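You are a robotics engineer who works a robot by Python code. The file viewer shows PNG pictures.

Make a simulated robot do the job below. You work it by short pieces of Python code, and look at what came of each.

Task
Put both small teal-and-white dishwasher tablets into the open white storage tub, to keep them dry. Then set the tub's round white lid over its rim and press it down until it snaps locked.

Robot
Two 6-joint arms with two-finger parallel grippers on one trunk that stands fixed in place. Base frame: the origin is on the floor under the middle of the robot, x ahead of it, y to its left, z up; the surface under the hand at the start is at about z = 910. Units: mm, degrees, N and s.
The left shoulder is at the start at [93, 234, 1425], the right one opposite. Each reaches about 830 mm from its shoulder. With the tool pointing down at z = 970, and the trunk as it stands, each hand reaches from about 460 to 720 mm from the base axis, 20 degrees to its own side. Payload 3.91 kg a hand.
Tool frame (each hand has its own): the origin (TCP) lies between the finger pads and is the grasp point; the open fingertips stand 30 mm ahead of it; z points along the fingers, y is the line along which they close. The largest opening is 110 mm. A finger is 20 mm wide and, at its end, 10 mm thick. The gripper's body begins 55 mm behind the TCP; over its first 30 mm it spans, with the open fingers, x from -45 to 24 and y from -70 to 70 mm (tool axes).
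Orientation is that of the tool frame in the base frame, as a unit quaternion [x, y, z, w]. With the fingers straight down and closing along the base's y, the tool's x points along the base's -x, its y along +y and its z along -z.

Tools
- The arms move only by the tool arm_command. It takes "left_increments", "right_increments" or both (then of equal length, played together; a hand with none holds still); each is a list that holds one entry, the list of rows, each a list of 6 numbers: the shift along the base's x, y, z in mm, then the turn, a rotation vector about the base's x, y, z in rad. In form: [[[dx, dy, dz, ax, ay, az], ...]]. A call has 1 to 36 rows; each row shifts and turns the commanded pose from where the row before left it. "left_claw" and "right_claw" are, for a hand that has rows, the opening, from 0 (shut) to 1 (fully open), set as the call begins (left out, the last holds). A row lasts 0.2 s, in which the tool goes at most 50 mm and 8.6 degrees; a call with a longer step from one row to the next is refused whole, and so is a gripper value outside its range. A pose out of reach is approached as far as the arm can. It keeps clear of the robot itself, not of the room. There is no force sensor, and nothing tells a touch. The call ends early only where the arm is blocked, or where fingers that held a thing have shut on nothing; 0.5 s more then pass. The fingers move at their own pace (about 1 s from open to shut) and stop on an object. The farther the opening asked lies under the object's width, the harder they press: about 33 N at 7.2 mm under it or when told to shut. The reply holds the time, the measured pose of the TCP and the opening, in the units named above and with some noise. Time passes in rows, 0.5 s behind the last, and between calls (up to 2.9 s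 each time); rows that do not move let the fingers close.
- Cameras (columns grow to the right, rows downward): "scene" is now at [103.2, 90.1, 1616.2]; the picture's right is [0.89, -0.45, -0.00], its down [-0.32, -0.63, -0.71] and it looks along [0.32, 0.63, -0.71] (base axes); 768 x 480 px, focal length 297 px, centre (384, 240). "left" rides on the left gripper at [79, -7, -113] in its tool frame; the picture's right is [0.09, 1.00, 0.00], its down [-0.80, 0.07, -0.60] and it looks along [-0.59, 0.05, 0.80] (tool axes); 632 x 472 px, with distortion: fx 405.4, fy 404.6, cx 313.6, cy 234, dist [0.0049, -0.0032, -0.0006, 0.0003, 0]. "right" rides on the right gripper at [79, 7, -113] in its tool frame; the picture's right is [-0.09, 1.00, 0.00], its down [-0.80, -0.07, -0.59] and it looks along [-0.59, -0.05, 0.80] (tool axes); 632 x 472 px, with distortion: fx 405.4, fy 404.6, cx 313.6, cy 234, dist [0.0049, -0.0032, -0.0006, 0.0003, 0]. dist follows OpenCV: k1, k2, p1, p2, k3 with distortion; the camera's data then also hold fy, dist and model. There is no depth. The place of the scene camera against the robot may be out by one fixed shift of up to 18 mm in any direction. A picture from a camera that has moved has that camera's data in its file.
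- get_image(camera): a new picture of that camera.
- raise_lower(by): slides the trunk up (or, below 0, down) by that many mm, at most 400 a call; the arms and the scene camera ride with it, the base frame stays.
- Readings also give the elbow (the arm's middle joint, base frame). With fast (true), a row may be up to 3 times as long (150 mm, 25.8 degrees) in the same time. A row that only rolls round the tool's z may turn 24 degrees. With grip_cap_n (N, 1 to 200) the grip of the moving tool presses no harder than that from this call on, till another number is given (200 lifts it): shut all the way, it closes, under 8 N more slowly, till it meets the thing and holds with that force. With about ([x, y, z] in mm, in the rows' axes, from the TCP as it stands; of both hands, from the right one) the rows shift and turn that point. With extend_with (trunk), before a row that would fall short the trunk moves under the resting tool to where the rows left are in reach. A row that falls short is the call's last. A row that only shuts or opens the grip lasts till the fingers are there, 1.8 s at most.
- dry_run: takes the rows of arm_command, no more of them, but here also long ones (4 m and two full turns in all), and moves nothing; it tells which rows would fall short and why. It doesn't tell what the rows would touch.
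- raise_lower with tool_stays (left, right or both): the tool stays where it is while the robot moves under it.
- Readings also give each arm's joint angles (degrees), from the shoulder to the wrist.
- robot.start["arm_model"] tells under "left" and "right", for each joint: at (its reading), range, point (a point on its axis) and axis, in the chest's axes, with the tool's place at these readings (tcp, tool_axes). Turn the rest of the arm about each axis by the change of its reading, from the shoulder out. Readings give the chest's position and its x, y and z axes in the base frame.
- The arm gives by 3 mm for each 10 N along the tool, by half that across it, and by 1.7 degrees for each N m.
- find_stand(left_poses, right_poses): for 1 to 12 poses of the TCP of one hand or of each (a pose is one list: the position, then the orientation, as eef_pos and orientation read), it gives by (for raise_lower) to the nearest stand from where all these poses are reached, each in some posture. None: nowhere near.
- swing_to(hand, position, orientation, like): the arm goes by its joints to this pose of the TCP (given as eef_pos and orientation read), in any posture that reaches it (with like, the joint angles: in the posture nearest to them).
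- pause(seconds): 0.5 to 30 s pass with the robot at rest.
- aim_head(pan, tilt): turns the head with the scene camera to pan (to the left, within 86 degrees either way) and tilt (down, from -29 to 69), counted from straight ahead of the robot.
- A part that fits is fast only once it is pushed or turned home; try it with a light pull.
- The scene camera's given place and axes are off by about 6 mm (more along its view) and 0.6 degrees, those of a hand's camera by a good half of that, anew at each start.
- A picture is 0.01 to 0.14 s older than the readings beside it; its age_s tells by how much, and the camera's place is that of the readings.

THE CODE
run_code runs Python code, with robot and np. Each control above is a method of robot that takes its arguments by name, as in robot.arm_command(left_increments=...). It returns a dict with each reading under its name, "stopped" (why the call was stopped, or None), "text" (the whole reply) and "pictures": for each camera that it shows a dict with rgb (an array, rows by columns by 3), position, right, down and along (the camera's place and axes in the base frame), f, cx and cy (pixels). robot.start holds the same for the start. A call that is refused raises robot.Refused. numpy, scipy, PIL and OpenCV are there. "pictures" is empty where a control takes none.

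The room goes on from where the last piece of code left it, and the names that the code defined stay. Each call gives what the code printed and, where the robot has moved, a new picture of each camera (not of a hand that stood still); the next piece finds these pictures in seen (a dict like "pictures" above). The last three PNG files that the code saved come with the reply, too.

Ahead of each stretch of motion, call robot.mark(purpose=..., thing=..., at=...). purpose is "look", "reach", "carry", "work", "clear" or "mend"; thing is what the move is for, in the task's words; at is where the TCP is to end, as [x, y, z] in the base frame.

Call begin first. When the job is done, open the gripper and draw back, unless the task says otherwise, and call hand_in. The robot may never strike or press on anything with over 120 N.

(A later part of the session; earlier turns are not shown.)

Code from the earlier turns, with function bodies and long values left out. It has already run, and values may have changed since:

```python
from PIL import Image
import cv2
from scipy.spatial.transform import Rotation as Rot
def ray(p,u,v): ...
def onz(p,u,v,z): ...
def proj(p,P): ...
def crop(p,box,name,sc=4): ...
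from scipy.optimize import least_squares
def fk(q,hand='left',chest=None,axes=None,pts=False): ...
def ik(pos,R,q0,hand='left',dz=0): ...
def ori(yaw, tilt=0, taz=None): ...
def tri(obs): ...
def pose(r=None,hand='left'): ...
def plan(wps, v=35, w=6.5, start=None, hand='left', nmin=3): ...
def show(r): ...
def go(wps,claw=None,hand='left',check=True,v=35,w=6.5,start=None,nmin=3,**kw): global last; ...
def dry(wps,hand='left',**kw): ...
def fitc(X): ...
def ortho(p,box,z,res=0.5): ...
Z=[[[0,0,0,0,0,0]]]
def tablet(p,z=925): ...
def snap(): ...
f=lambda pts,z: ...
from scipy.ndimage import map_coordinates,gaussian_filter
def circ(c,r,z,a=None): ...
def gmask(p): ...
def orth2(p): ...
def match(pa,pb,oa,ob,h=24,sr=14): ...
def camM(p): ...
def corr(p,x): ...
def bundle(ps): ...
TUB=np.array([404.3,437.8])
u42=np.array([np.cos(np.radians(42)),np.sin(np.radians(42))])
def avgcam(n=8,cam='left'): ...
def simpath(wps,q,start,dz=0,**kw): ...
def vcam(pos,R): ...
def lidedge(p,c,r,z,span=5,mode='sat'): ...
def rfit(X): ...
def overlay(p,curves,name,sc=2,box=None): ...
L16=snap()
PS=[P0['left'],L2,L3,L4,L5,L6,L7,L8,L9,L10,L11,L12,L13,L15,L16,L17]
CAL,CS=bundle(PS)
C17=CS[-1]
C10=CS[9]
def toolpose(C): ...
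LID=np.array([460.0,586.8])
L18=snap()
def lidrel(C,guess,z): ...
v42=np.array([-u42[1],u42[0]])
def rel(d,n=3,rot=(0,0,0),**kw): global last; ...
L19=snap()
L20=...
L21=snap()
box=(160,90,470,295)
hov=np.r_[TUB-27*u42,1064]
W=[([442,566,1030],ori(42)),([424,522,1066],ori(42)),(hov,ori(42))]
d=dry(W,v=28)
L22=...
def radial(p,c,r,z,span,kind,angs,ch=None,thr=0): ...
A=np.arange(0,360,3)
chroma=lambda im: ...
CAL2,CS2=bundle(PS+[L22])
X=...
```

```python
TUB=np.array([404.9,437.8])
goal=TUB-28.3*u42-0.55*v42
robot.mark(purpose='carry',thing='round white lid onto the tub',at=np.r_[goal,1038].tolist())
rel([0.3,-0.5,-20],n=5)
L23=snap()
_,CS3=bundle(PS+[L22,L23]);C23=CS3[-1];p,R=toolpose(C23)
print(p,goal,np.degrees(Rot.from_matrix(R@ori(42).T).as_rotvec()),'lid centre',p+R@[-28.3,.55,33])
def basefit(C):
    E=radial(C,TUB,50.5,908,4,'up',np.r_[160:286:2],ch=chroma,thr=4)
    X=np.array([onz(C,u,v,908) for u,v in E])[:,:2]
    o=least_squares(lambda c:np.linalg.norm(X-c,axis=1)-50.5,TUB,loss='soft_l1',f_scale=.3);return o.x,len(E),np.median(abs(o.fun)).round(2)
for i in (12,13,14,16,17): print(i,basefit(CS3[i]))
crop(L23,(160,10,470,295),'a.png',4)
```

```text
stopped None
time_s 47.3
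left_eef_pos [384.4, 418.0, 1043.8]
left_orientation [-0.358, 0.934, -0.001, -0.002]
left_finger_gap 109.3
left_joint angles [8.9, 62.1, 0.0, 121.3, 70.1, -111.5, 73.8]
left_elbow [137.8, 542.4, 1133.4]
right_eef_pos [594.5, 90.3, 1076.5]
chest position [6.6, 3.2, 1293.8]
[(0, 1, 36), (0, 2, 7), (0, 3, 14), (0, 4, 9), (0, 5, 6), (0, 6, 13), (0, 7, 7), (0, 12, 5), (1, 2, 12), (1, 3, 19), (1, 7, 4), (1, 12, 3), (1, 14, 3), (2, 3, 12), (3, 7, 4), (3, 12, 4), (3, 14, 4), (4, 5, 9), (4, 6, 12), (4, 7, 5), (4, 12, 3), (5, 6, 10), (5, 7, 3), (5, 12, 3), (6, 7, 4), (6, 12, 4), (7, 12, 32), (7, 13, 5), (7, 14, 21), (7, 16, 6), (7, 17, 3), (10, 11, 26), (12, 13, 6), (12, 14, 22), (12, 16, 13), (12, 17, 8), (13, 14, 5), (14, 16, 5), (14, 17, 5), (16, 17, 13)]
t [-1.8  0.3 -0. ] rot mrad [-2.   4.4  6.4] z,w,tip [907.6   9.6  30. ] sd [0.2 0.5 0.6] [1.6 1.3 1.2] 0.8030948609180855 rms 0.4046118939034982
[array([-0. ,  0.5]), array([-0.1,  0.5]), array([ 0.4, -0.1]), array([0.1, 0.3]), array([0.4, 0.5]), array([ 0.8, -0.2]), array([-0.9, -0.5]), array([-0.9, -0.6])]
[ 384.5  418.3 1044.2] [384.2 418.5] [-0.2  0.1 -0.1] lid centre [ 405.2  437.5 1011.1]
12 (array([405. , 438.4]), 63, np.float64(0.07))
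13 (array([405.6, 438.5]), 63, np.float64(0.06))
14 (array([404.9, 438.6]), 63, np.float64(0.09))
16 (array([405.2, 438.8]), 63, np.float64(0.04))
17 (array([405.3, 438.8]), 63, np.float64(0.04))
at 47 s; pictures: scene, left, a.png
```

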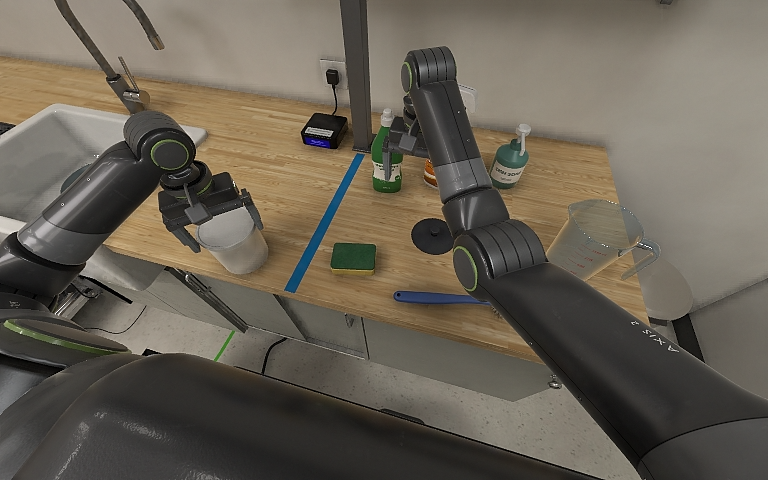

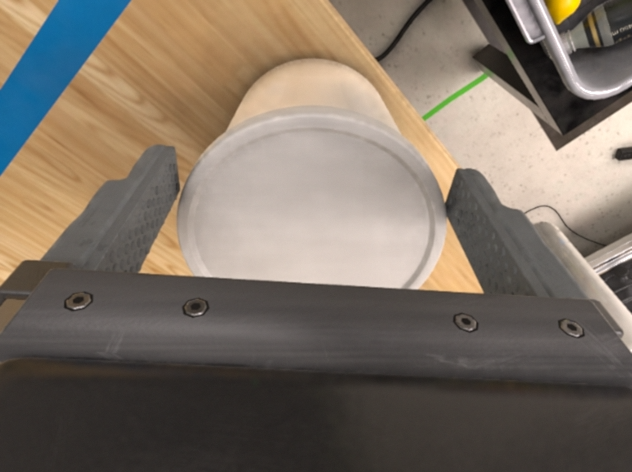

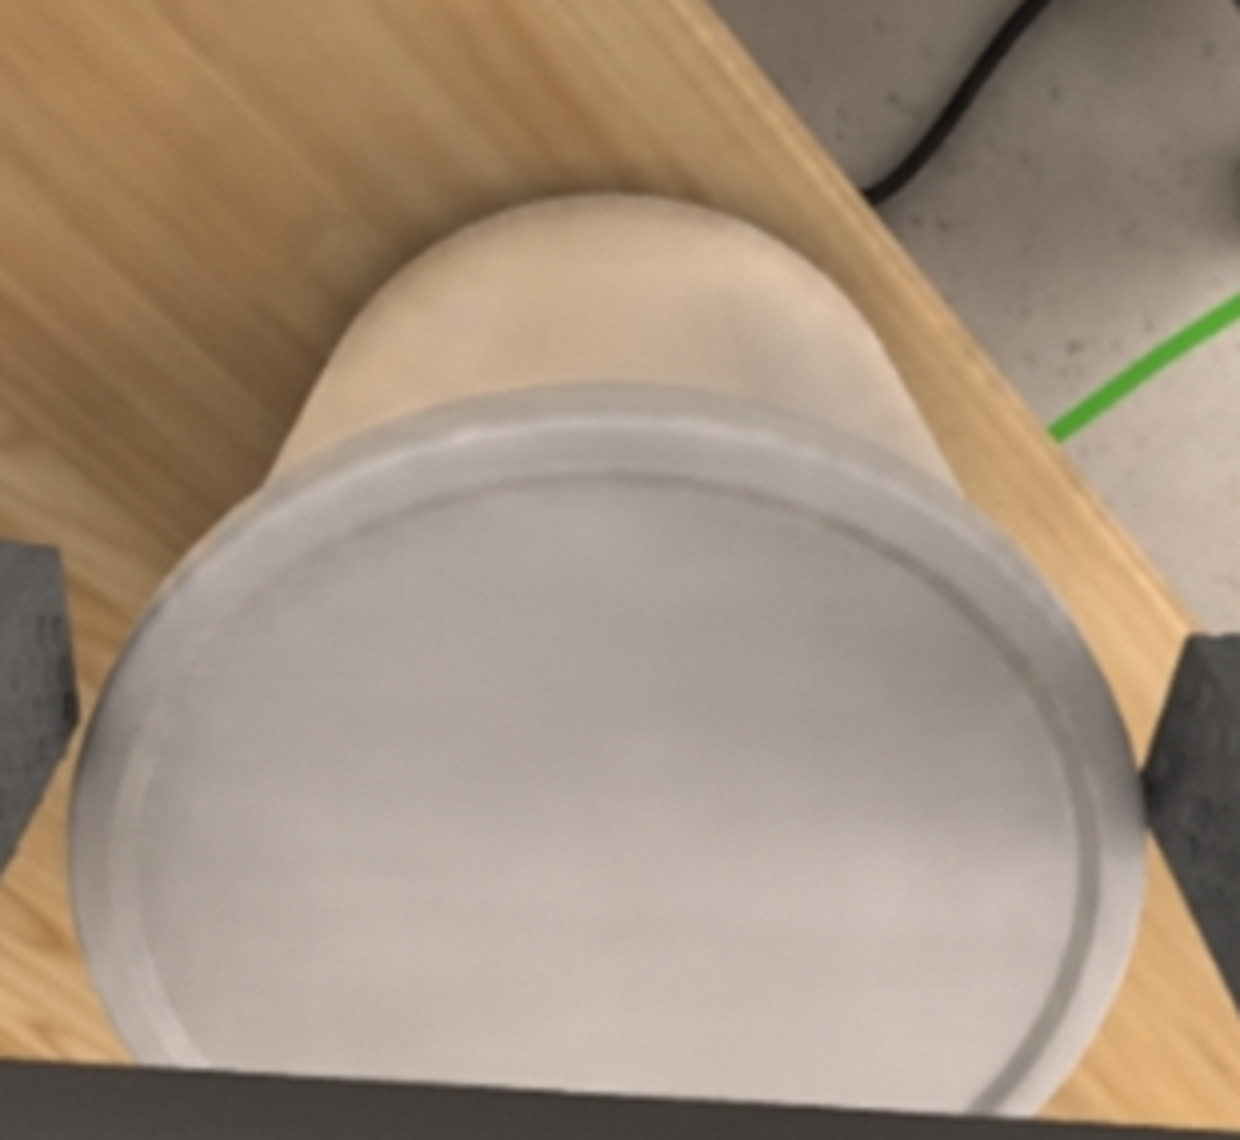

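```python
rel([-0.1,0.5,-6],n=4)
L24=snap();C24=corr(L24,CAL)
def lidtool(Lx,g=(28,0),zs=(-23,-24,-25)):
    C=vcam([0,0,0],ori(0));C['rgb']=Lx['rgb']
    for z in zs:
        E=radial(C,g,51,z-1,3.5,'dark',A,thr=2);E2=radial(C,g,57,z,3,'up',np.r_[-102:103:2],ch=chroma,thr=20)
        print(z,'groove',rfit(np.array([onz(C,u,v,z-1) for u,v in E])),'outer',rfit(np.array([onz(C,u,v,z) for u,v in E2])))
lidtool(L23);lidtool(L24);print(toolpose(C24)[0],basefit(C24))
crop(L24,(160,10,470,295),'a.png',4)
S24=robot.get_image(camera='scene')['pictures']['scene'];crop(S24,(165,185,285,285),'b.png',9)
```

```text
stopped None
time_s 48.5
left_eef_pos [384.0, 418.0, 1039.8]
left_orientation [-0.358, 0.934, -0.001, 0.0]
left_finger_gap 109.4
left_joint angles [8.1, 62.0, 0.0, 121.2, 69.5, -110.4, 73.2]
left_elbow [136.5, 546.0, 1134.5]
right_eef_pos [594.2, 90.3, 1076.6]
chest position [3.5, 2.3, 1294.0]
-23 groove (array([28.5, -0.2]), np.float64(51.68), np.float64(0.29), np.int64(52)) outer (array([27.3,  0.6]), np.float64(56.32), np.float64(0.05), np.int64(33))
-24 groove (array([27.5,  1.2]), np.float64(50.46), np.float64(0.41), np.int64(49)) outer (array([28.1,  0.6]), np.float64(56.74), np.float64(0.05), np.int64(34))
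-25 groove (array([28.3,  1.1]), np.float64(50.81), np.float64(0.35), np.int64(55)) outer (array([28.9,  0.7]), np.float64(57.15), np.float64(0.05), np.int64(35))
-23 groove (array([26.5,  0.9]), np.float64(50.49), np.float64(0.43), np.int64(40)) outer (array([30.2,  0.7]), np.float64(56.93), np.float64(0.07), np.int64(33))
-24 groove (array([27.8,  0.5]), np.float64(51.38), np.float64(0.38), np.int64(40)) outer (array([31.1,  0.7]), np.float64(57.36), np.float64(0.08), np.int64(34))
-25 groove (array([28.3,  0.6]), np.float64(51.44), np.float64(0.36), np.int64(45)) outer (array([31.7,  0.8]), np.float64(57.77), np.float64(0.07), np.int64(35))
[ 383.3  419.4 1039. ] (array([405.1, 438.9]), 63, np.float64(0.05))
at 48 s; pictures: scene, left, a.png, b.png
```

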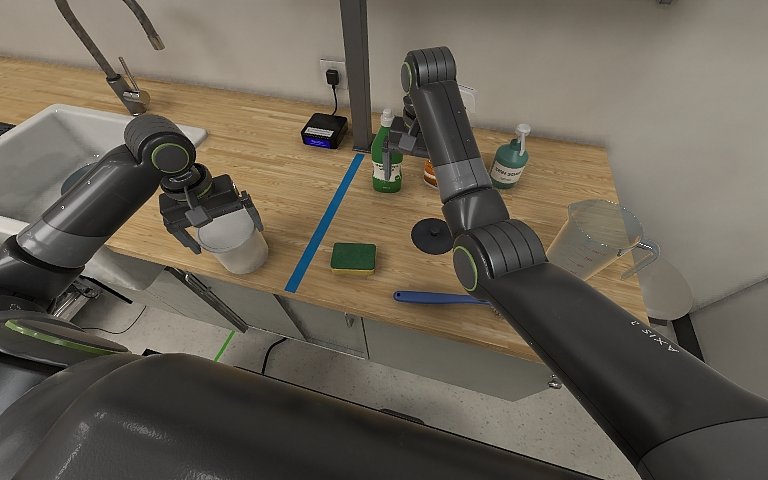

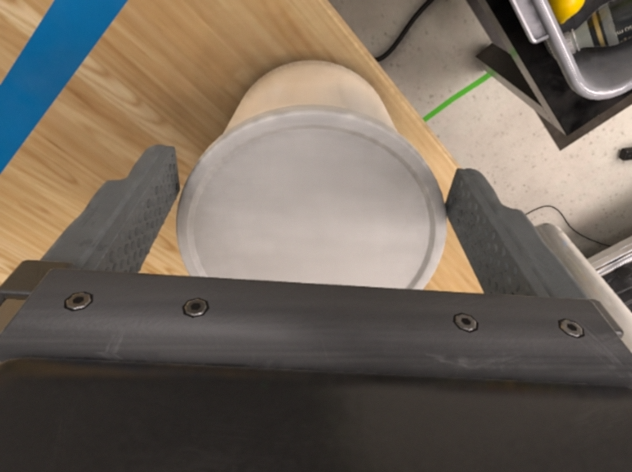

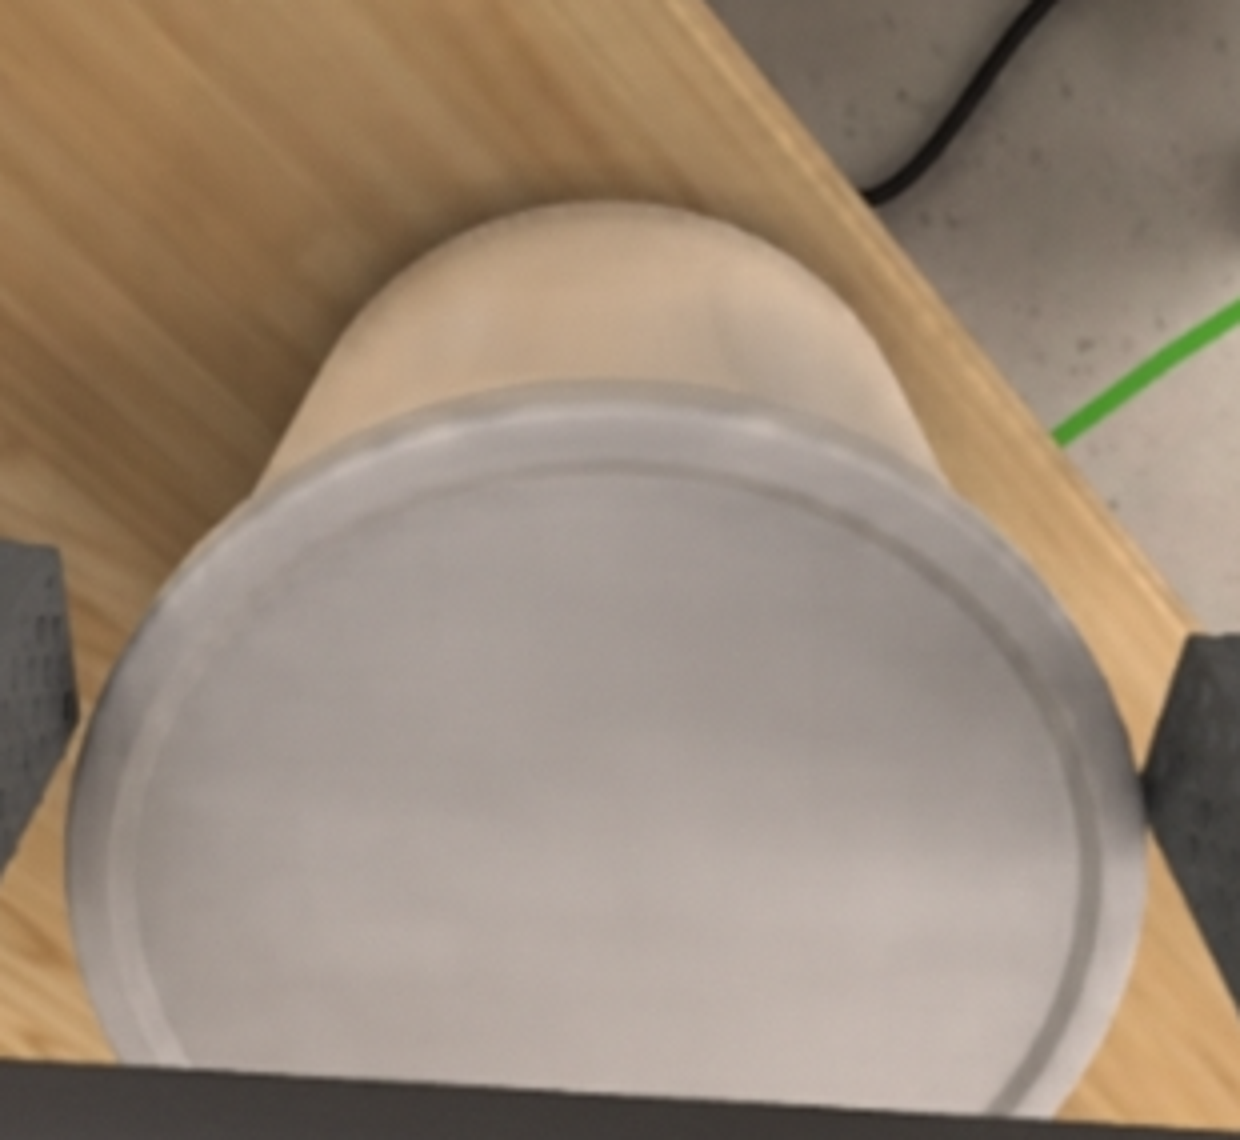

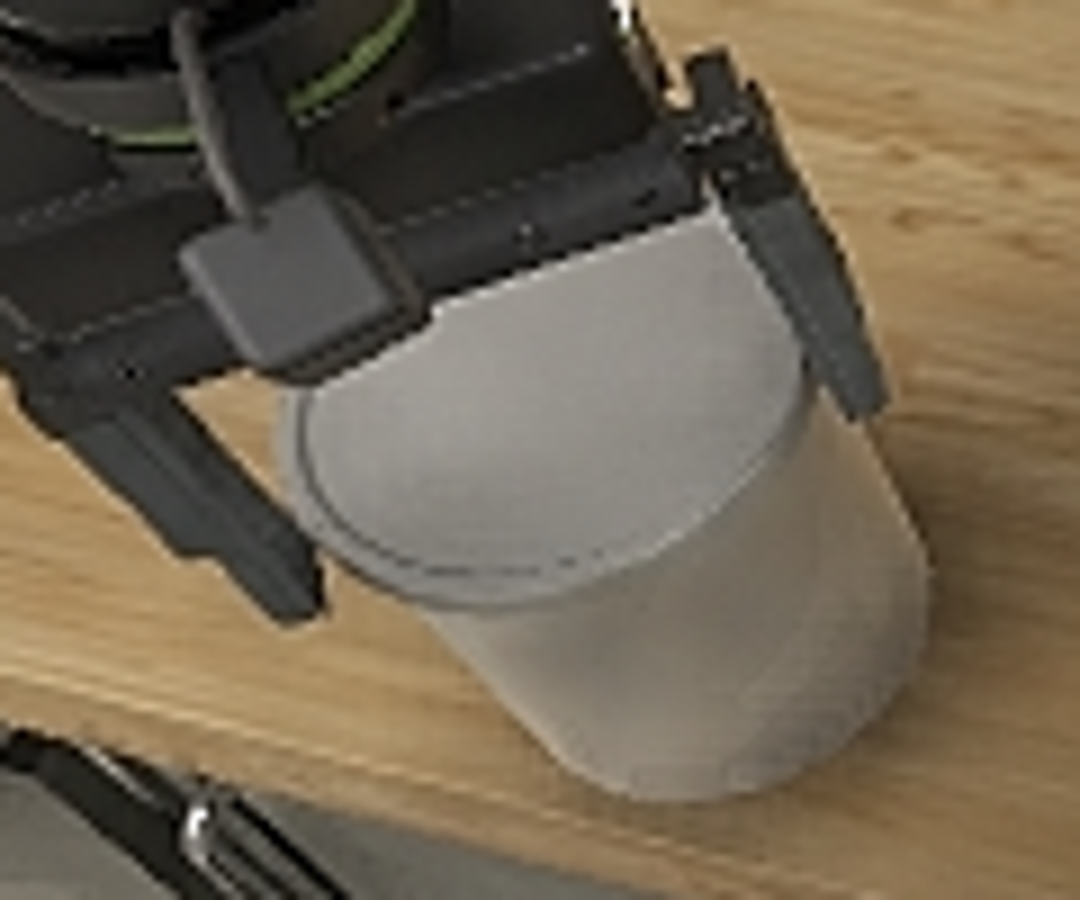

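```python
def lidpts(C,g,z):
    Eg=radial(C,g,50.8,z-1,3,'dark',np.arange(0,360,2),thr=1.5)
    return Eg
def lidpose(C,sets,x0,yaw=0):
    # sets: (pixels, radius, depth under the top)
    def res(x):
        n=np.array([x[3],x[4],1.]);n/=np.linalg.norm(n);o=[]
        for E,r,dz in sets:
            c=x[:3]-n*dz;D=np.array([ray(C,u,v)[1] for u,v in E])
            X=C['position']+D*(((c-C['position'])@n)/(D@n))[:,None]
            o.append(np.linalg.norm(X-c,axis=1)-r)
        return np.concatenate(o)
    o=least_squares(res,np.r_[x0,0,0],loss='soft_l1',f_scale=.15,x_scale=[1,1,1,.02,.02])
    return o.x[:3].round(2),np.degrees(o.x[3:]).round(2),np.median(abs(o.fun)).round(3)
for Lx,g in ((L23,(28.5,.6)),(L24,(29,.6))):
    C=vcam([0,0,0],ori(0));C['rgb']=Lx['rgb']
    Eo=radial(C,g,57.2,-24.5,4,'up',np.r_[-108:109:2],ch=chroma,thr=20)
    Eb=radial(C,g,57.2,-33,3,'up',np.r_[135:226:2],ch=chroma,thr=8)
    print(len(Eo),len(Eb),lidpose(C,[(Eo,57.2,0),(Eb,57.2,8.3)],[28.5,.6,-24.5]))
    print(lidpose(C,[(lidpts(C,g,-24.5),50.6,1)],[28.5,.6,-24.5]))
_,CS4=bundle(PS+[L22,L23,L24]);C24=CS4[-1];p,R=toolpose(C24)
print(p,np.degrees(Rot.from_matrix(R@ori(42).T).as_rotvec()),basefit(C24),basefit(CS4[-2]),toolpose(CS4[-2])[0])
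```

```text
40 40 (array([ 28.7,   0.8, -25.1]), array([-0.4,  0.1]), np.float64(0.073))
(array([ 27.8,   0.8, -24.6]), array([ 0.4, -1.7]), np.float64(0.08))
39 42 (array([ 28.8,   0.9, -23.7]), array([-3.6,  0.5]), np.float64(0.124))
(array([ 28.4,   1.1, -24.3]), array([-5.1, -1.1]), np.float64(0.093))
[(0, 1, 36), (0, 2, 7), (0, 3, 14), (0, 4, 9), (0, 5, 6), (0, 6, 13), (0, 7, 7), (0, 12, 5), (1, 2, 12), (1, 3, 19), (1, 7, 4), (1, 12, 3), (1, 14, 3), (2, 3, 12), (3, 7, 4), (3, 12, 4), (3, 14, 4), (4, 5, 9), (4, 6, 12), (4, 7, 5), (4, 12, 3), (5, 6, 10), (5, 7, 3), (5, 12, 3), (6, 7, 4), (6, 12, 4), (7, 12, 32), (7, 13, 5), (7, 14, 21), (7, 16, 6), (7, 17, 3), (7, 18, 3), (10, 11, 26), (12, 13, 6), (12, 14, 22), (12, 16, 13), (12, 17, 8), (12, 18, 8), (13, 14, 5), (14, 16, 5), (14, 17, 5), (14, 18, 4), (16, 17, 13), (16, 18, 11), (17, 18, 12)]
t [-1.8  0.3 -0. ] rot mrad [-2.2  4.2  6.3] z,w,tip [907.5   9.6  30. ] sd [0.2 0.5 0.6] [1.6 1.2 1.2] 0.8002588705585466 rms 0.395711049215226
[array([-0. ,  0.5]), array([-0.1,  0.5]), array([ 0.4, -0.1]), array([0.1, 0.3]), array([0.4, 0.5]), array([ 0.8, -0.2]), array([-0.9, -0.5]), array([-0.9, -0.6])]
[ 383.5  419.3 1039.3] [-0.4 -0.3 -0.2] (array([405.5, 438.8]), 63, np.float64(0.04)) (array([405.3, 438.8]), 63, np.float64(0.04)) [ 384.5  418.3 1044.2]
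at 48 s; pictures: none, as the robot has not moved
```

```python
rel(np.r_[1.8*u42-1.0*v42,0.3],n=3)
L25=snap()
robot.mark(purpose='clear',thing='round white lid',at=pose()[0].tolist())
last=robot.arm_command(left_increments=Z,left_claw=1.0);show(last)
L26=snap()
def lidT(Lx,g=(29,.6),z=-24.5):
    C=vcam([0,0,0],ori(0));C['rgb']=Lx['rgb']
    Eo=radial(C,g,57.2,z,4,'up',np.r_[-108:109:2],ch=chroma,thr=20)
    Eb=radial(C,g,57.2,z-8.5,3,'up',np.r_[135:226:2],ch=chroma,thr=8)
    print(len(Eo),len(Eb),lidpose(C,[(Eo,57.2,0),(Eb,57.2,8.3)],[*g,z]),lidpose(C,[(lidpts(C,g,z),50.6,1)],[*g,z]))
for Lx in (L25,L26): lidT(Lx);print(toolpose(corr(Lx,CAL))[0],basefit(corr(Lx,CAL)))
crop(L26,(160,10,470,295),'a.png',4)
S26=robot.get_image(camera='scene')['pictures']['scene'];crop(S26,(165,185,285,285),'b.png',9)
```

```text
stopped None
time_s 49.3
left_eef_pos [386.9, 419.6, 1039.3]
left_orientation [-0.359, 0.933, -0.001, -0.001]
left_finger_gap 109.3
left_joint angles [8.7, 61.3, 0.0, 120.6, 68.9, -111.5, 72.8]
left_elbow [140.3, 541.2, 1135.3]
right_eef_pos [594.4, 90.3, 1076.7]
chest position [3.9, 2.6, 1293.9]
stopped None
time_s 50.0
left_eef_pos [386.7, 419.1, 1039.2]
left_orientation [-0.359, 0.933, 0.0, -0.002]
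left_finger_gap 109.9
left_joint angles [8.7, 61.2, 0.0, 120.6, 68.9, -111.6, 72.9]
left_elbow [138.7, 540.3, 1130.1]
right_eef_pos [594.5, 90.3, 1076.6]
chest position [4.0, 2.7, 1293.9]
39 44 (array([ 28.8,   0.9, -23.7]), array([-3.7,  0.5]), np.float64(0.108)) (array([ 28.3,   1. , -24.2]), array([-5. , -1.3]), np.float64(0.087))
[ 387.   420.1 1038.4] (array([407.5, 439.7]), 63, np.float64(0.04))
39 42 (array([ 29.2,   0.9, -26.1]), array([-0.5,  0.2]), np.float64(0.082)) (array([ 28.4,   0.9, -25.6]), array([ 0. , -1.8]), np.float64(0.117))
[ 386.8  419.6 1038.3] (array([407.6, 439.7]), 63, np.float64(0.04))
at 50 s; pictures: scene, a.png, b.png
```

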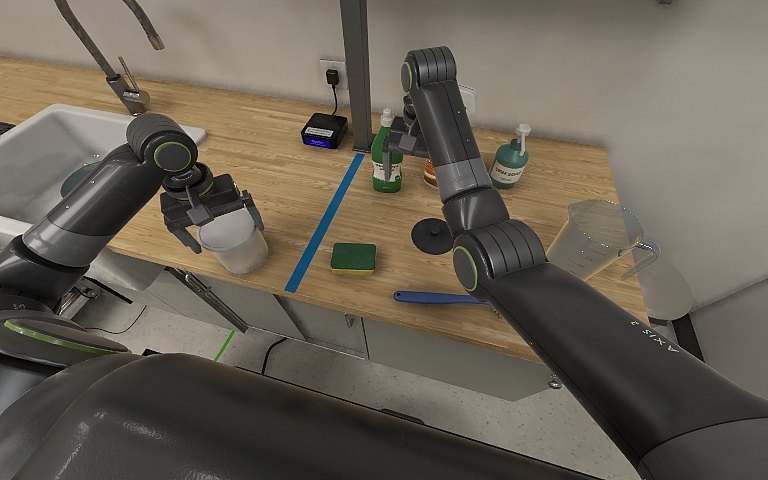

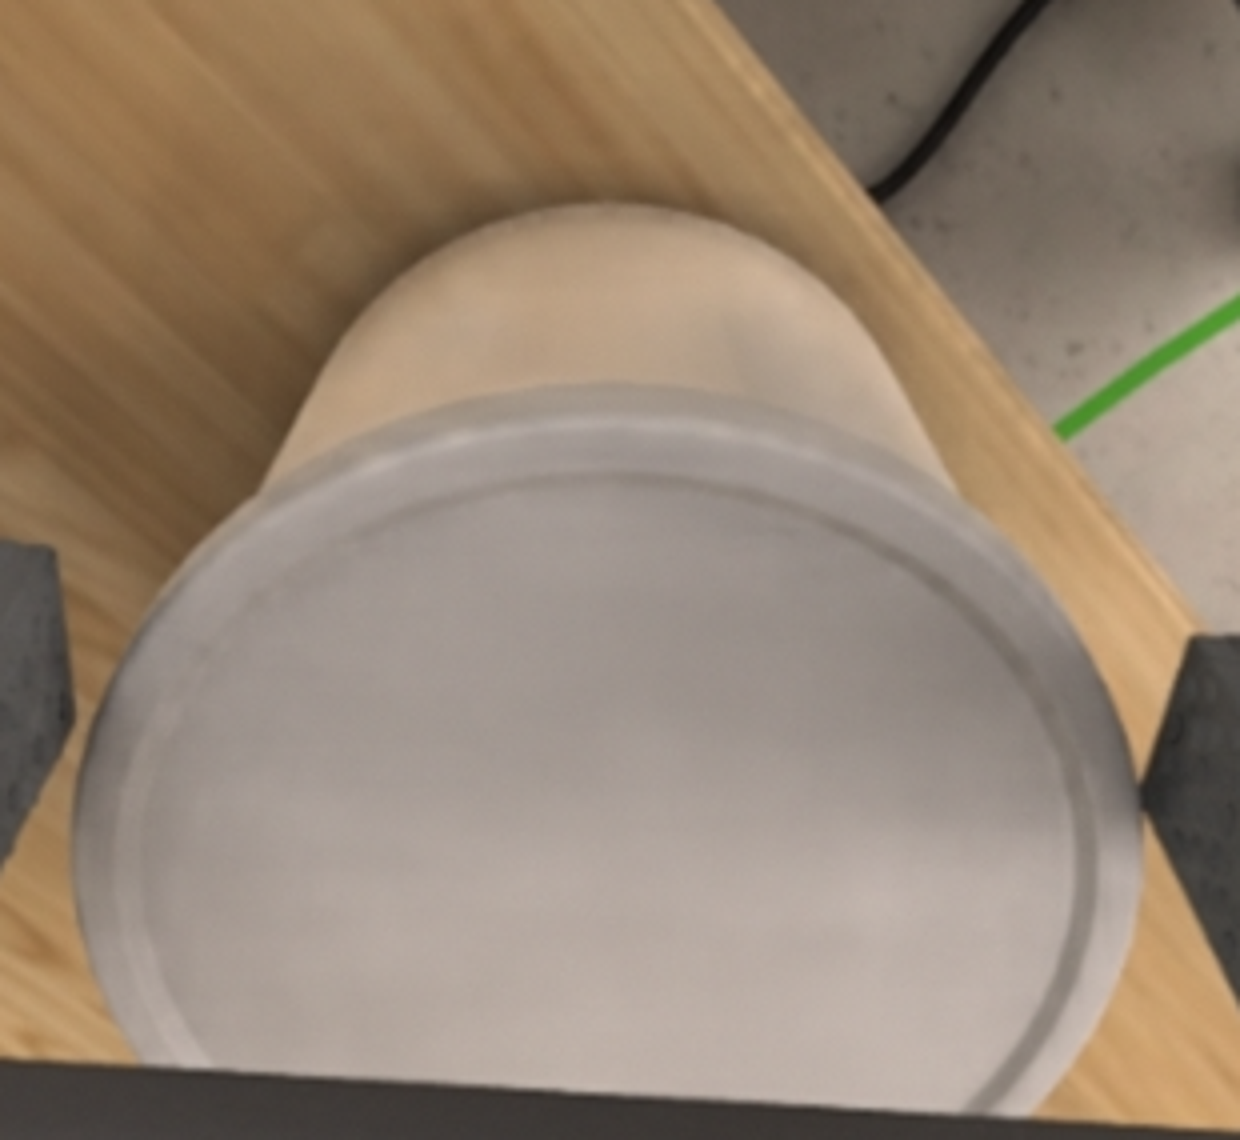

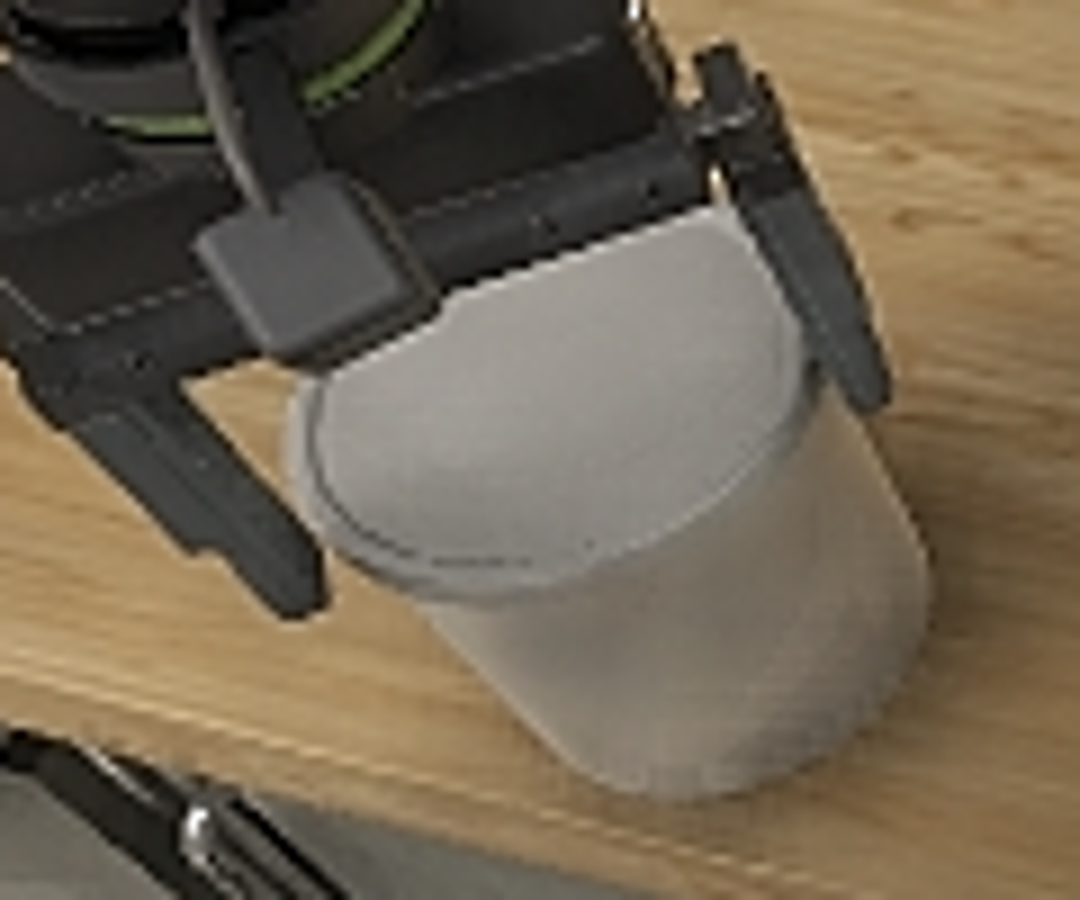

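```python
TUB=np.array([407.5,439.4])
robot.mark(purpose='clear',thing='round white lid',at=(pose()[0]+np.r_[-3*u42,17]).tolist())
last=robot.arm_command(left_increments=[[np.r_[-3*u42,2,0,0,0].tolist(),np.r_[-1*u42,8,0,0,0].tolist(),np.r_[1*u42,7,0,0,0].tolist()]]);show(last)
robot.mark(purpose='reach',thing='centre of the round white lid',at=np.r_[TUB,1047].tolist())
go([(np.r_[TUB-8*u42,1055],ori(42)),(np.r_[TUB,1048],ori(42))],claw=0.0,v=9,grip_cap_n=200)
L27=snap()
lidT(L27,g=(0,0),z=-35);print(toolpose(corr(L27,CAL))[0],basefit(corr(L27,CAL)))
S27=robot.get_image(camera='scene')['pictures']['scene'];crop(S27,(165,185,285,285),'b.png',9)
crop(L27,(160,0,470,285),'a.png',4)
```

```text
stopped None
time_s 51.1
left_eef_pos [384.5, 418.2, 1055.5]
left_orientation [-0.359, 0.933, -0.001, -0.002]
left_finger_gap 109.9
left_joint angles [10.0, 63.8, 0.0, 121.8, 72.6, -111.8, 75.2]
left_elbow [141.1, 549.4, 1148.6]
right_eef_pos [594.4, 90.5, 1076.5]
chest position [3.9, 2.8, 1293.9]
stopped None
time_s 52.6
left_eef_pos [407.4, 438.2, 1047.5]
left_orientation [-0.359, 0.933, 0.001, 0.001]
left_finger_gap 0.0
left_joint angles [11.5, 62.2, 0.0, 115.4, 69.1, -111.5, 69.0]
left_elbow [149.8, 543.2, 1139.3]
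right_eef_pos [594.4, 90.4, 1076.6]
chest position [4.0, 2.8, 1293.9]
84 46 (array([  0.4,  -0.9, -35.1]), array([-0.4, -0.4]), np.float64(0.05)) (array([  0.1,  -0.4, -34.8]), array([-0.1, -1.7]), np.float64(0.166))
[ 406.1  439.6 1048.8] (array([407. , 439.7]), 33, np.float64(0.26))
at 53 s; pictures: scene, left, b.png, a.png
```

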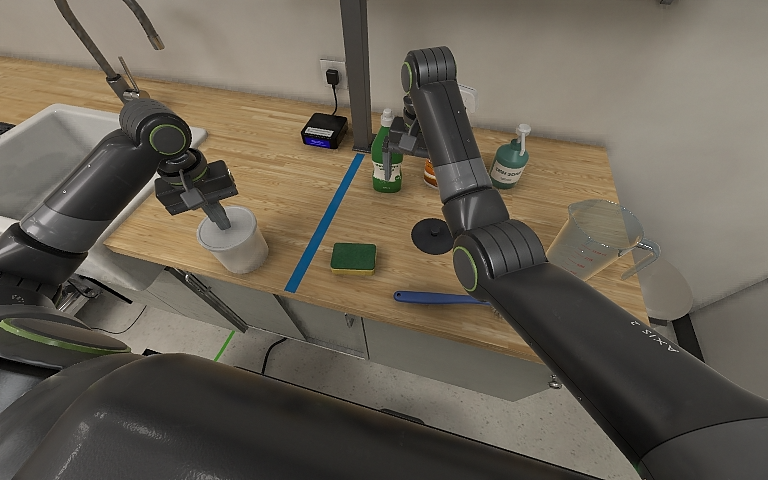

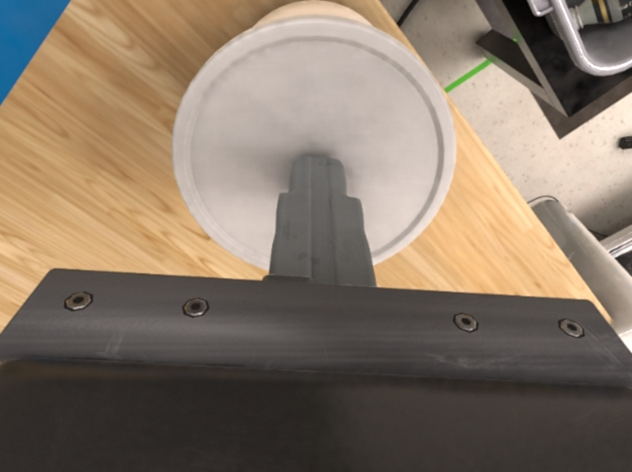

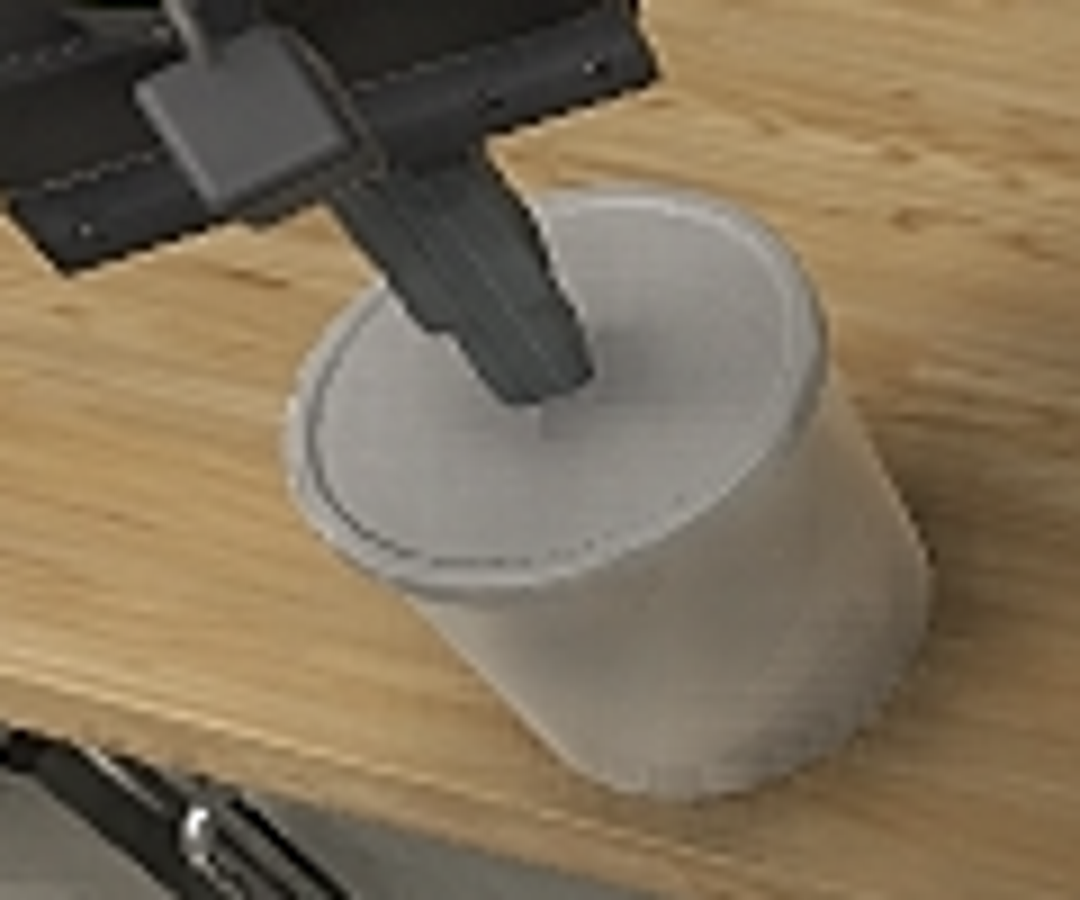

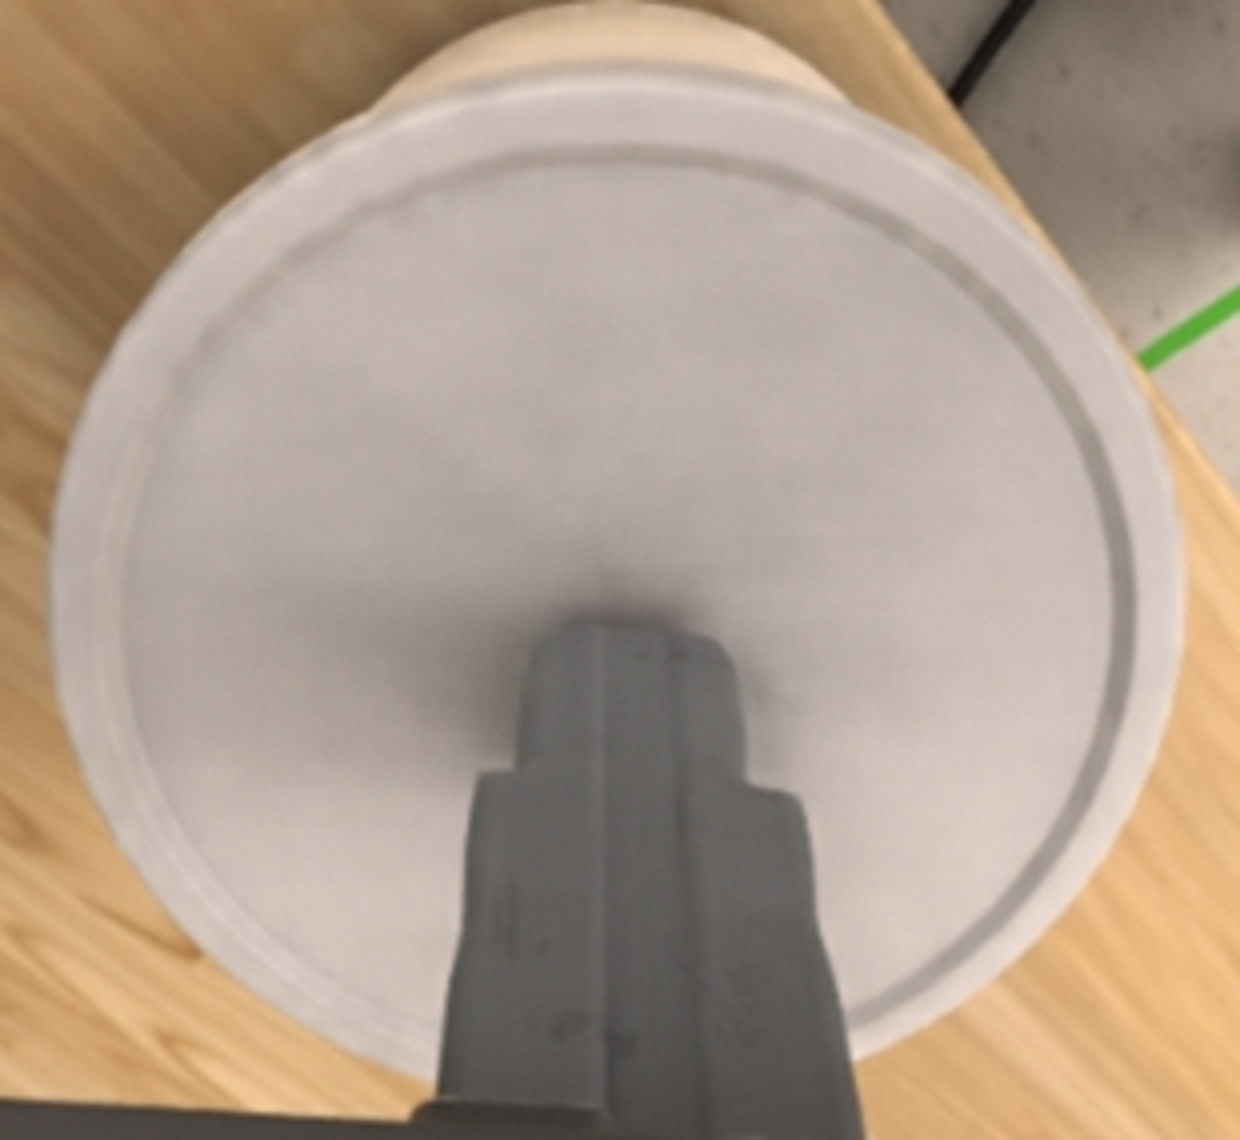

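```python
def avgimg(cam,n=6):
    return np.mean([robot.get_image(camera=cam)['pictures'][cam]['rgb'].astype(np.float32) for _ in range(n)],0)
z_before=pose()[0][2]
robot.mark(purpose='work',thing='round white lid: press until it snaps',at=np.r_[TUB,1038].tolist())
rel([0,0,-21],n=9)
L28=snap();lidT(L28,g=(0,0),z=-29);print(toolpose(corr(L28,CAL))[0])
S28=robot.get_image(camera='scene')['pictures']['scene'];crop(S28,(165,185,285,285),'b.png',9)
def shift(a,b,box):
    x0,y0,x1,y1=box
    ga=cv2.GaussianBlur(np.log(a['rgb'].astype(np.float32)+8),(0,0),.8);gb=cv2.GaussianBlur(np.log(b['rgb'].astype(np.float32)+8),(0,0),.8)
    Y,X=np.mgrid[y0:y1,x0:x1]
    def res(d):
        o=[]
        for c in range(3):
            e=map_coordinates(gb[...,c],[Y+d[1],X+d[0]],order=1)-ga[y0:y1,x0:x1,c];o.append((e-e.mean()).ravel())
        return np.concatenate(o)
    return [round(float(v),2) for v in least_squares(res,[.05,.05],diff_step=None).x]
BOX={'lid left':(192,226,204,246),'lid front':(208,243,236,256),'lid right':(248,214,261,236),'tub base':(226,262,270,280),'sponge':(325,238,382,280)}
for k,b in BOX.items(): print(k,shift(S27,S28,b))
print('px per mm down',(proj(S28,[400,419,1003])-proj(S28,[400,419,1013]))[0].round(2).tolist(),'/10')
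```

```text
stopped None
time_s 54.5
left_eef_pos [406.0, 438.0, 1044.8]
left_orientation [-0.358, 0.934, 0.005, 0.006]
left_finger_gap 0.0
left_joint angles [11.7, 60.8, 0.0, 114.5, 67.0, -112.1, 67.5]
left_elbow [150.8, 535.0, 1137.0]
right_eef_pos [591.0, 88.3, 1076.8]
chest position [-0.2, -0.2, 1295.4]
78 46 (array([  0.6,  -0.9, -34.2]), array([-0.2, -0.7]), np.float64(0.092)) (array([  0.3,  -0. , -33.7]), array([-0.8, -1.7]), np.float64(0.139))
[ 406.9  438.9 1046.1]
lid left [1.26, -0.16]
lid front [0.69, -0.65]
lid right [0.5, -0.16]
tub base [0.38, -1.0]
sponge [-0.46, -0.93]
px per mm down [2.19, 3.07] /10
at 55 s; pictures: scene, b.png
```

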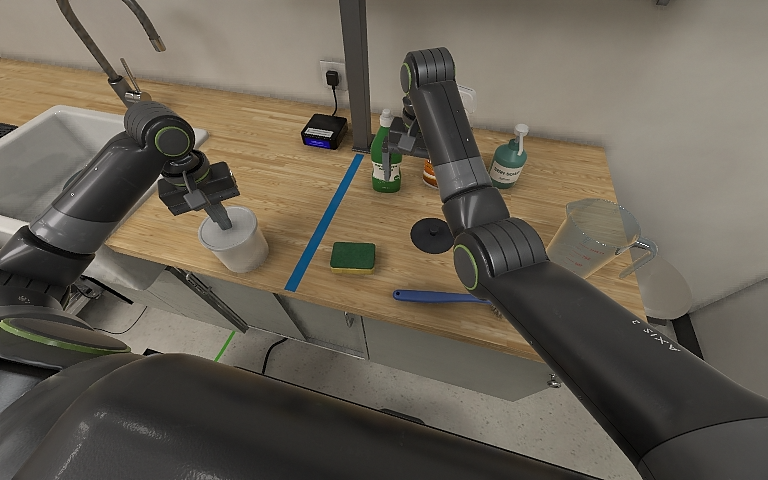

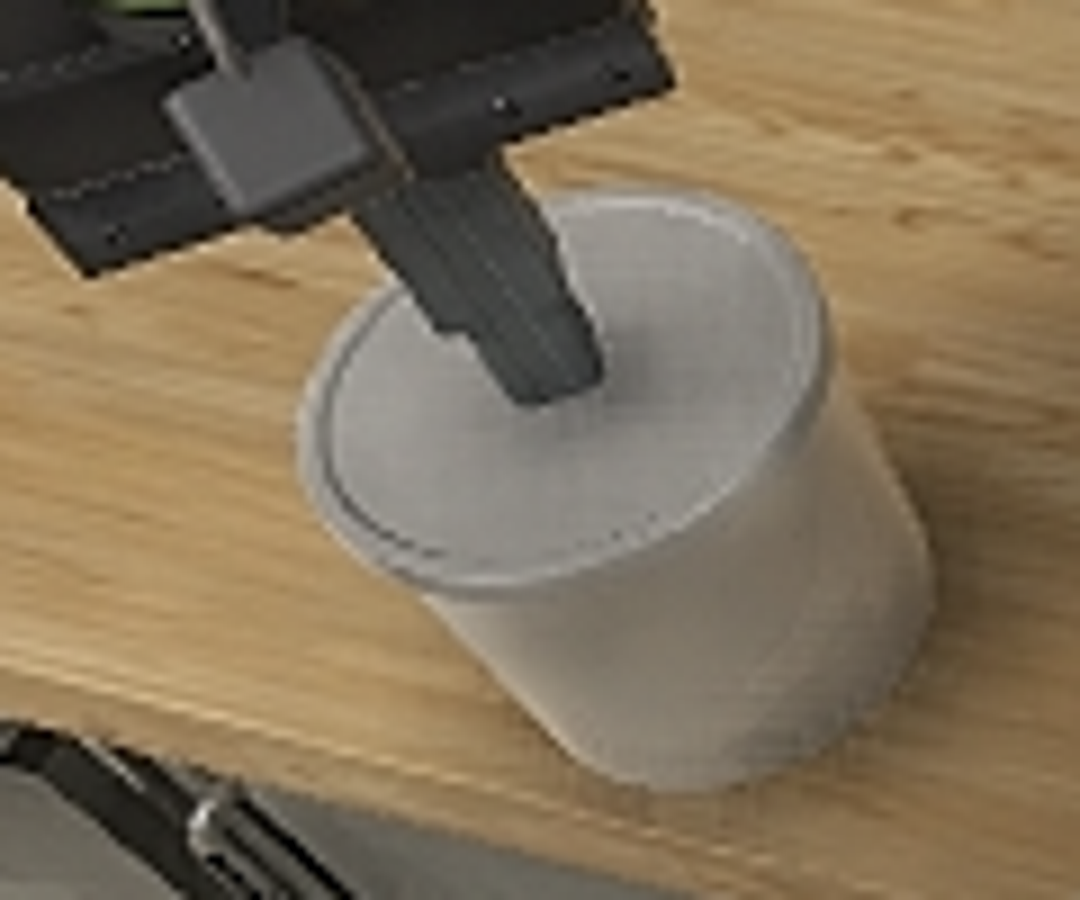

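```python
def register(Ca,Lb):
    # pose of picture b from the wood grain, given the pose of picture a
    Cb=corr(Lb,CAL)
    def hp(p):
        g=np.log(p['rgb'].astype(np.float32)[...,1:].mean(-1)+10);return cv2.GaussianBlur(g,(0,0),1.2)-cv2.GaussianBlur(g,(0,0),4)
    def mk(C):
        m=gmask(C);U=proj(C,np.r_[circ(TUB,60,908),circ(TUB,60,1015)]).astype(np.int32);cv2.fillConvexPoly(m,cv2.convexHull(U),0)
        return cv2.erode(m,np.ones((17,17),np.uint8),borderValue=0)
    ga,gb=hp(Ca),hp(Cb);ma,mb=mk(Ca),mk(Cb)
    V,U=np.nonzero(ma[::2,::2]);V*=2;U*=2
    K=np.array([[Ca['f'],0,Ca['cx']],[0,Ca['fy'],Ca['cy']],[0,0,1.]])
    xy=cv2.undistortPoints(np.c_[U,V].astype(float)[:,None],K,np.array(Ca['dist']))[:,0]
    D=np.c_[xy,np.ones(len(xy))]@camM(Ca).T;X=Ca['position']+D*((907.5-Ca['position'][2])/D[:,2])[:,None]
    W_=proj(Cb,X);k=map_coordinates(mb,[W_[:,1],W_[:,0]],order=0)>0;X=X[k];va=ga[V[k],U[k]]
    def res(x):
        W_=proj(corr(Cb,x-1),X);return map_coordinates(gb.astype(float),[W_[:,1],W_[:,0]],order=1)-va
    o=least_squares(res,np.ones(6),x_scale=[1,1,1,.003,.003,.003],diff_step=[.02,.02,.02,1e-4,1e-4,1e-4],loss='soft_l1',f_scale=.01)
    print('reg',len(X),round(float(np.std(o.fun)/np.std(va)),2));return corr(Cb,o.x-1)
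def lidW(C,z=1012):
    Eo=radial(C,TUB,57.2,z,4,'up',np.r_[-66:151:2],ch=chroma,thr=20)
    Eb=radial(C,TUB,57.2,z-8.5,3,'up',np.r_[177:268:2],ch=chroma,thr=8)
    o=lidpose(C,[(Eo,57.2,0),(Eb,57.2,8.3)],[*TUB,z]);print('lid',o[0].tolist(),o[1].tolist(),o[2],'tcp',toolpose(C)[0])
C27=corr(L27,CAL);lidW(C27)
C28=register(C27,L28);lidW(C28)
C26=register(C27,L26);lidW(C26)
C16r=register(C27,L16)
E2=radial(C16r,[404.9,437.8],53.7,1009,2.5,'up',A,ch=chroma,thr=25)
for z in (1008,1010): print('rim outer',z,rfit(np.array([onz(C16r,u,v,z) for u,v in E2])))
```

```text
lid [407.09, 439.22, 1013.69] [-0.05, -0.52] 0.055 tcp [ 406.1  439.6 1048.8]
reg 11673 0.14
lid [407.13, 439.01, 1012.23] [0.04, -0.44] 0.065 tcp [ 406.   438.6 1046.4]
reg 5625 0.19
lid [407.14, 439.6, 1013.18] [-0.46, -0.19] 0.076 tcp [ 386.1  419.5 1039.5]
reg 11137 0.16
rim outer 1008 (array([405.9, 439.1]), np.float64(54.94), np.float64(0.18), np.int64(70))
rim outer 1010 (array([405.2, 438.3]), np.float64(54.24), np.float64(0.17), np.int64(70))
at 55 s; pictures: none, as the robot has not moved
```

```python
robot.mark(purpose='work',thing='round white lid: press home',at=np.r_[TUB,1045].tolist())
rel([0,0,-4],n=3)
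L29=snap();C29=register(C27,L29);lidW(C29)
```

```text
stopped None
time_s 55.3
left_eef_pos [406.2, 437.8, 1044.7]
left_orientation [-0.358, 0.934, 0.005, 0.005]
left_finger_gap 0.0
left_joint angles [12.0, 60.4, 0.0, 114.1, 66.5, -112.3, 67.1]
left_elbow [149.4, 536.4, 1133.0]
right_eef_pos [591.3, 87.9, 1078.2]
chest position [-1.0, 0.4, 1295.0]
reg 11677 0.14
lid [407.31, 438.81, 1012.16] [0.06, -0.46] 0.067 tcp [ 406.1  438.4 1046.2]
at 55 s; pictures: scene
```

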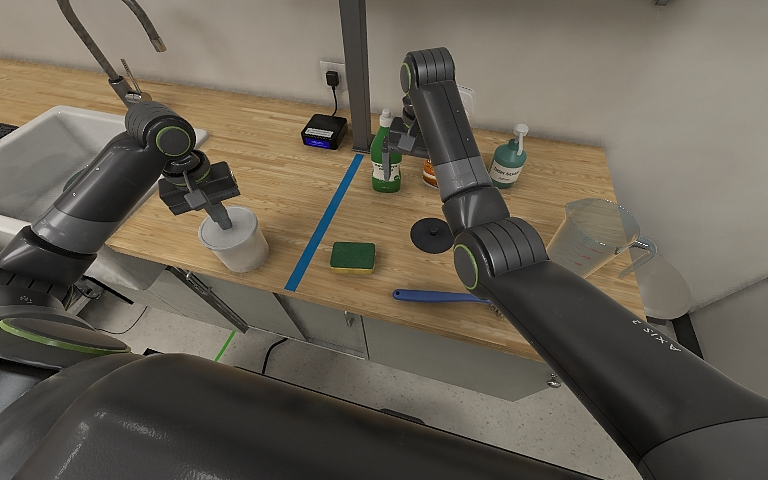

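```python
robot.mark(purpose='clear',thing='round white lid',at=np.r_[TUB,1054].tolist())
rel([0,0,31],n=5)
L30=snap();C30=register(C27,L30);lidW(C30)
S30=robot.get_image(camera='scene')['pictures']['scene'];crop(S30,(165,185,285,285),'b.png',9)
for k,b in BOX.items(): print(k,shift(S27,S30,b))
```

```text
stopped None
time_s 56.8
left_eef_pos [406.4, 439.0, 1054.3]
left_orientation [-0.358, 0.934, 0.0, 0.001]
left_finger_gap 0.0
left_joint angles [12.4, 62.7, 0.0, 115.5, 70.0, -112.1, 69.5]
left_elbow [152.7, 541.6, 1142.3]
right_eef_pos [593.1, 91.3, 1076.5]
chest position [4.9, 3.9, 1293.8]
reg 12004 0.14
lid [408.18, 438.85, 1012.48] [-0.32, -0.62] 0.051 tcp [ 407.3  438.6 1055.7]
lid left [0.76, -0.0]
lid front [0.53, -0.29]
lid right [0.5, -0.16]
tub base [0.3, -0.37]
sponge [0.01, -0.01]
at 57 s; pictures: scene, left, b.png
```

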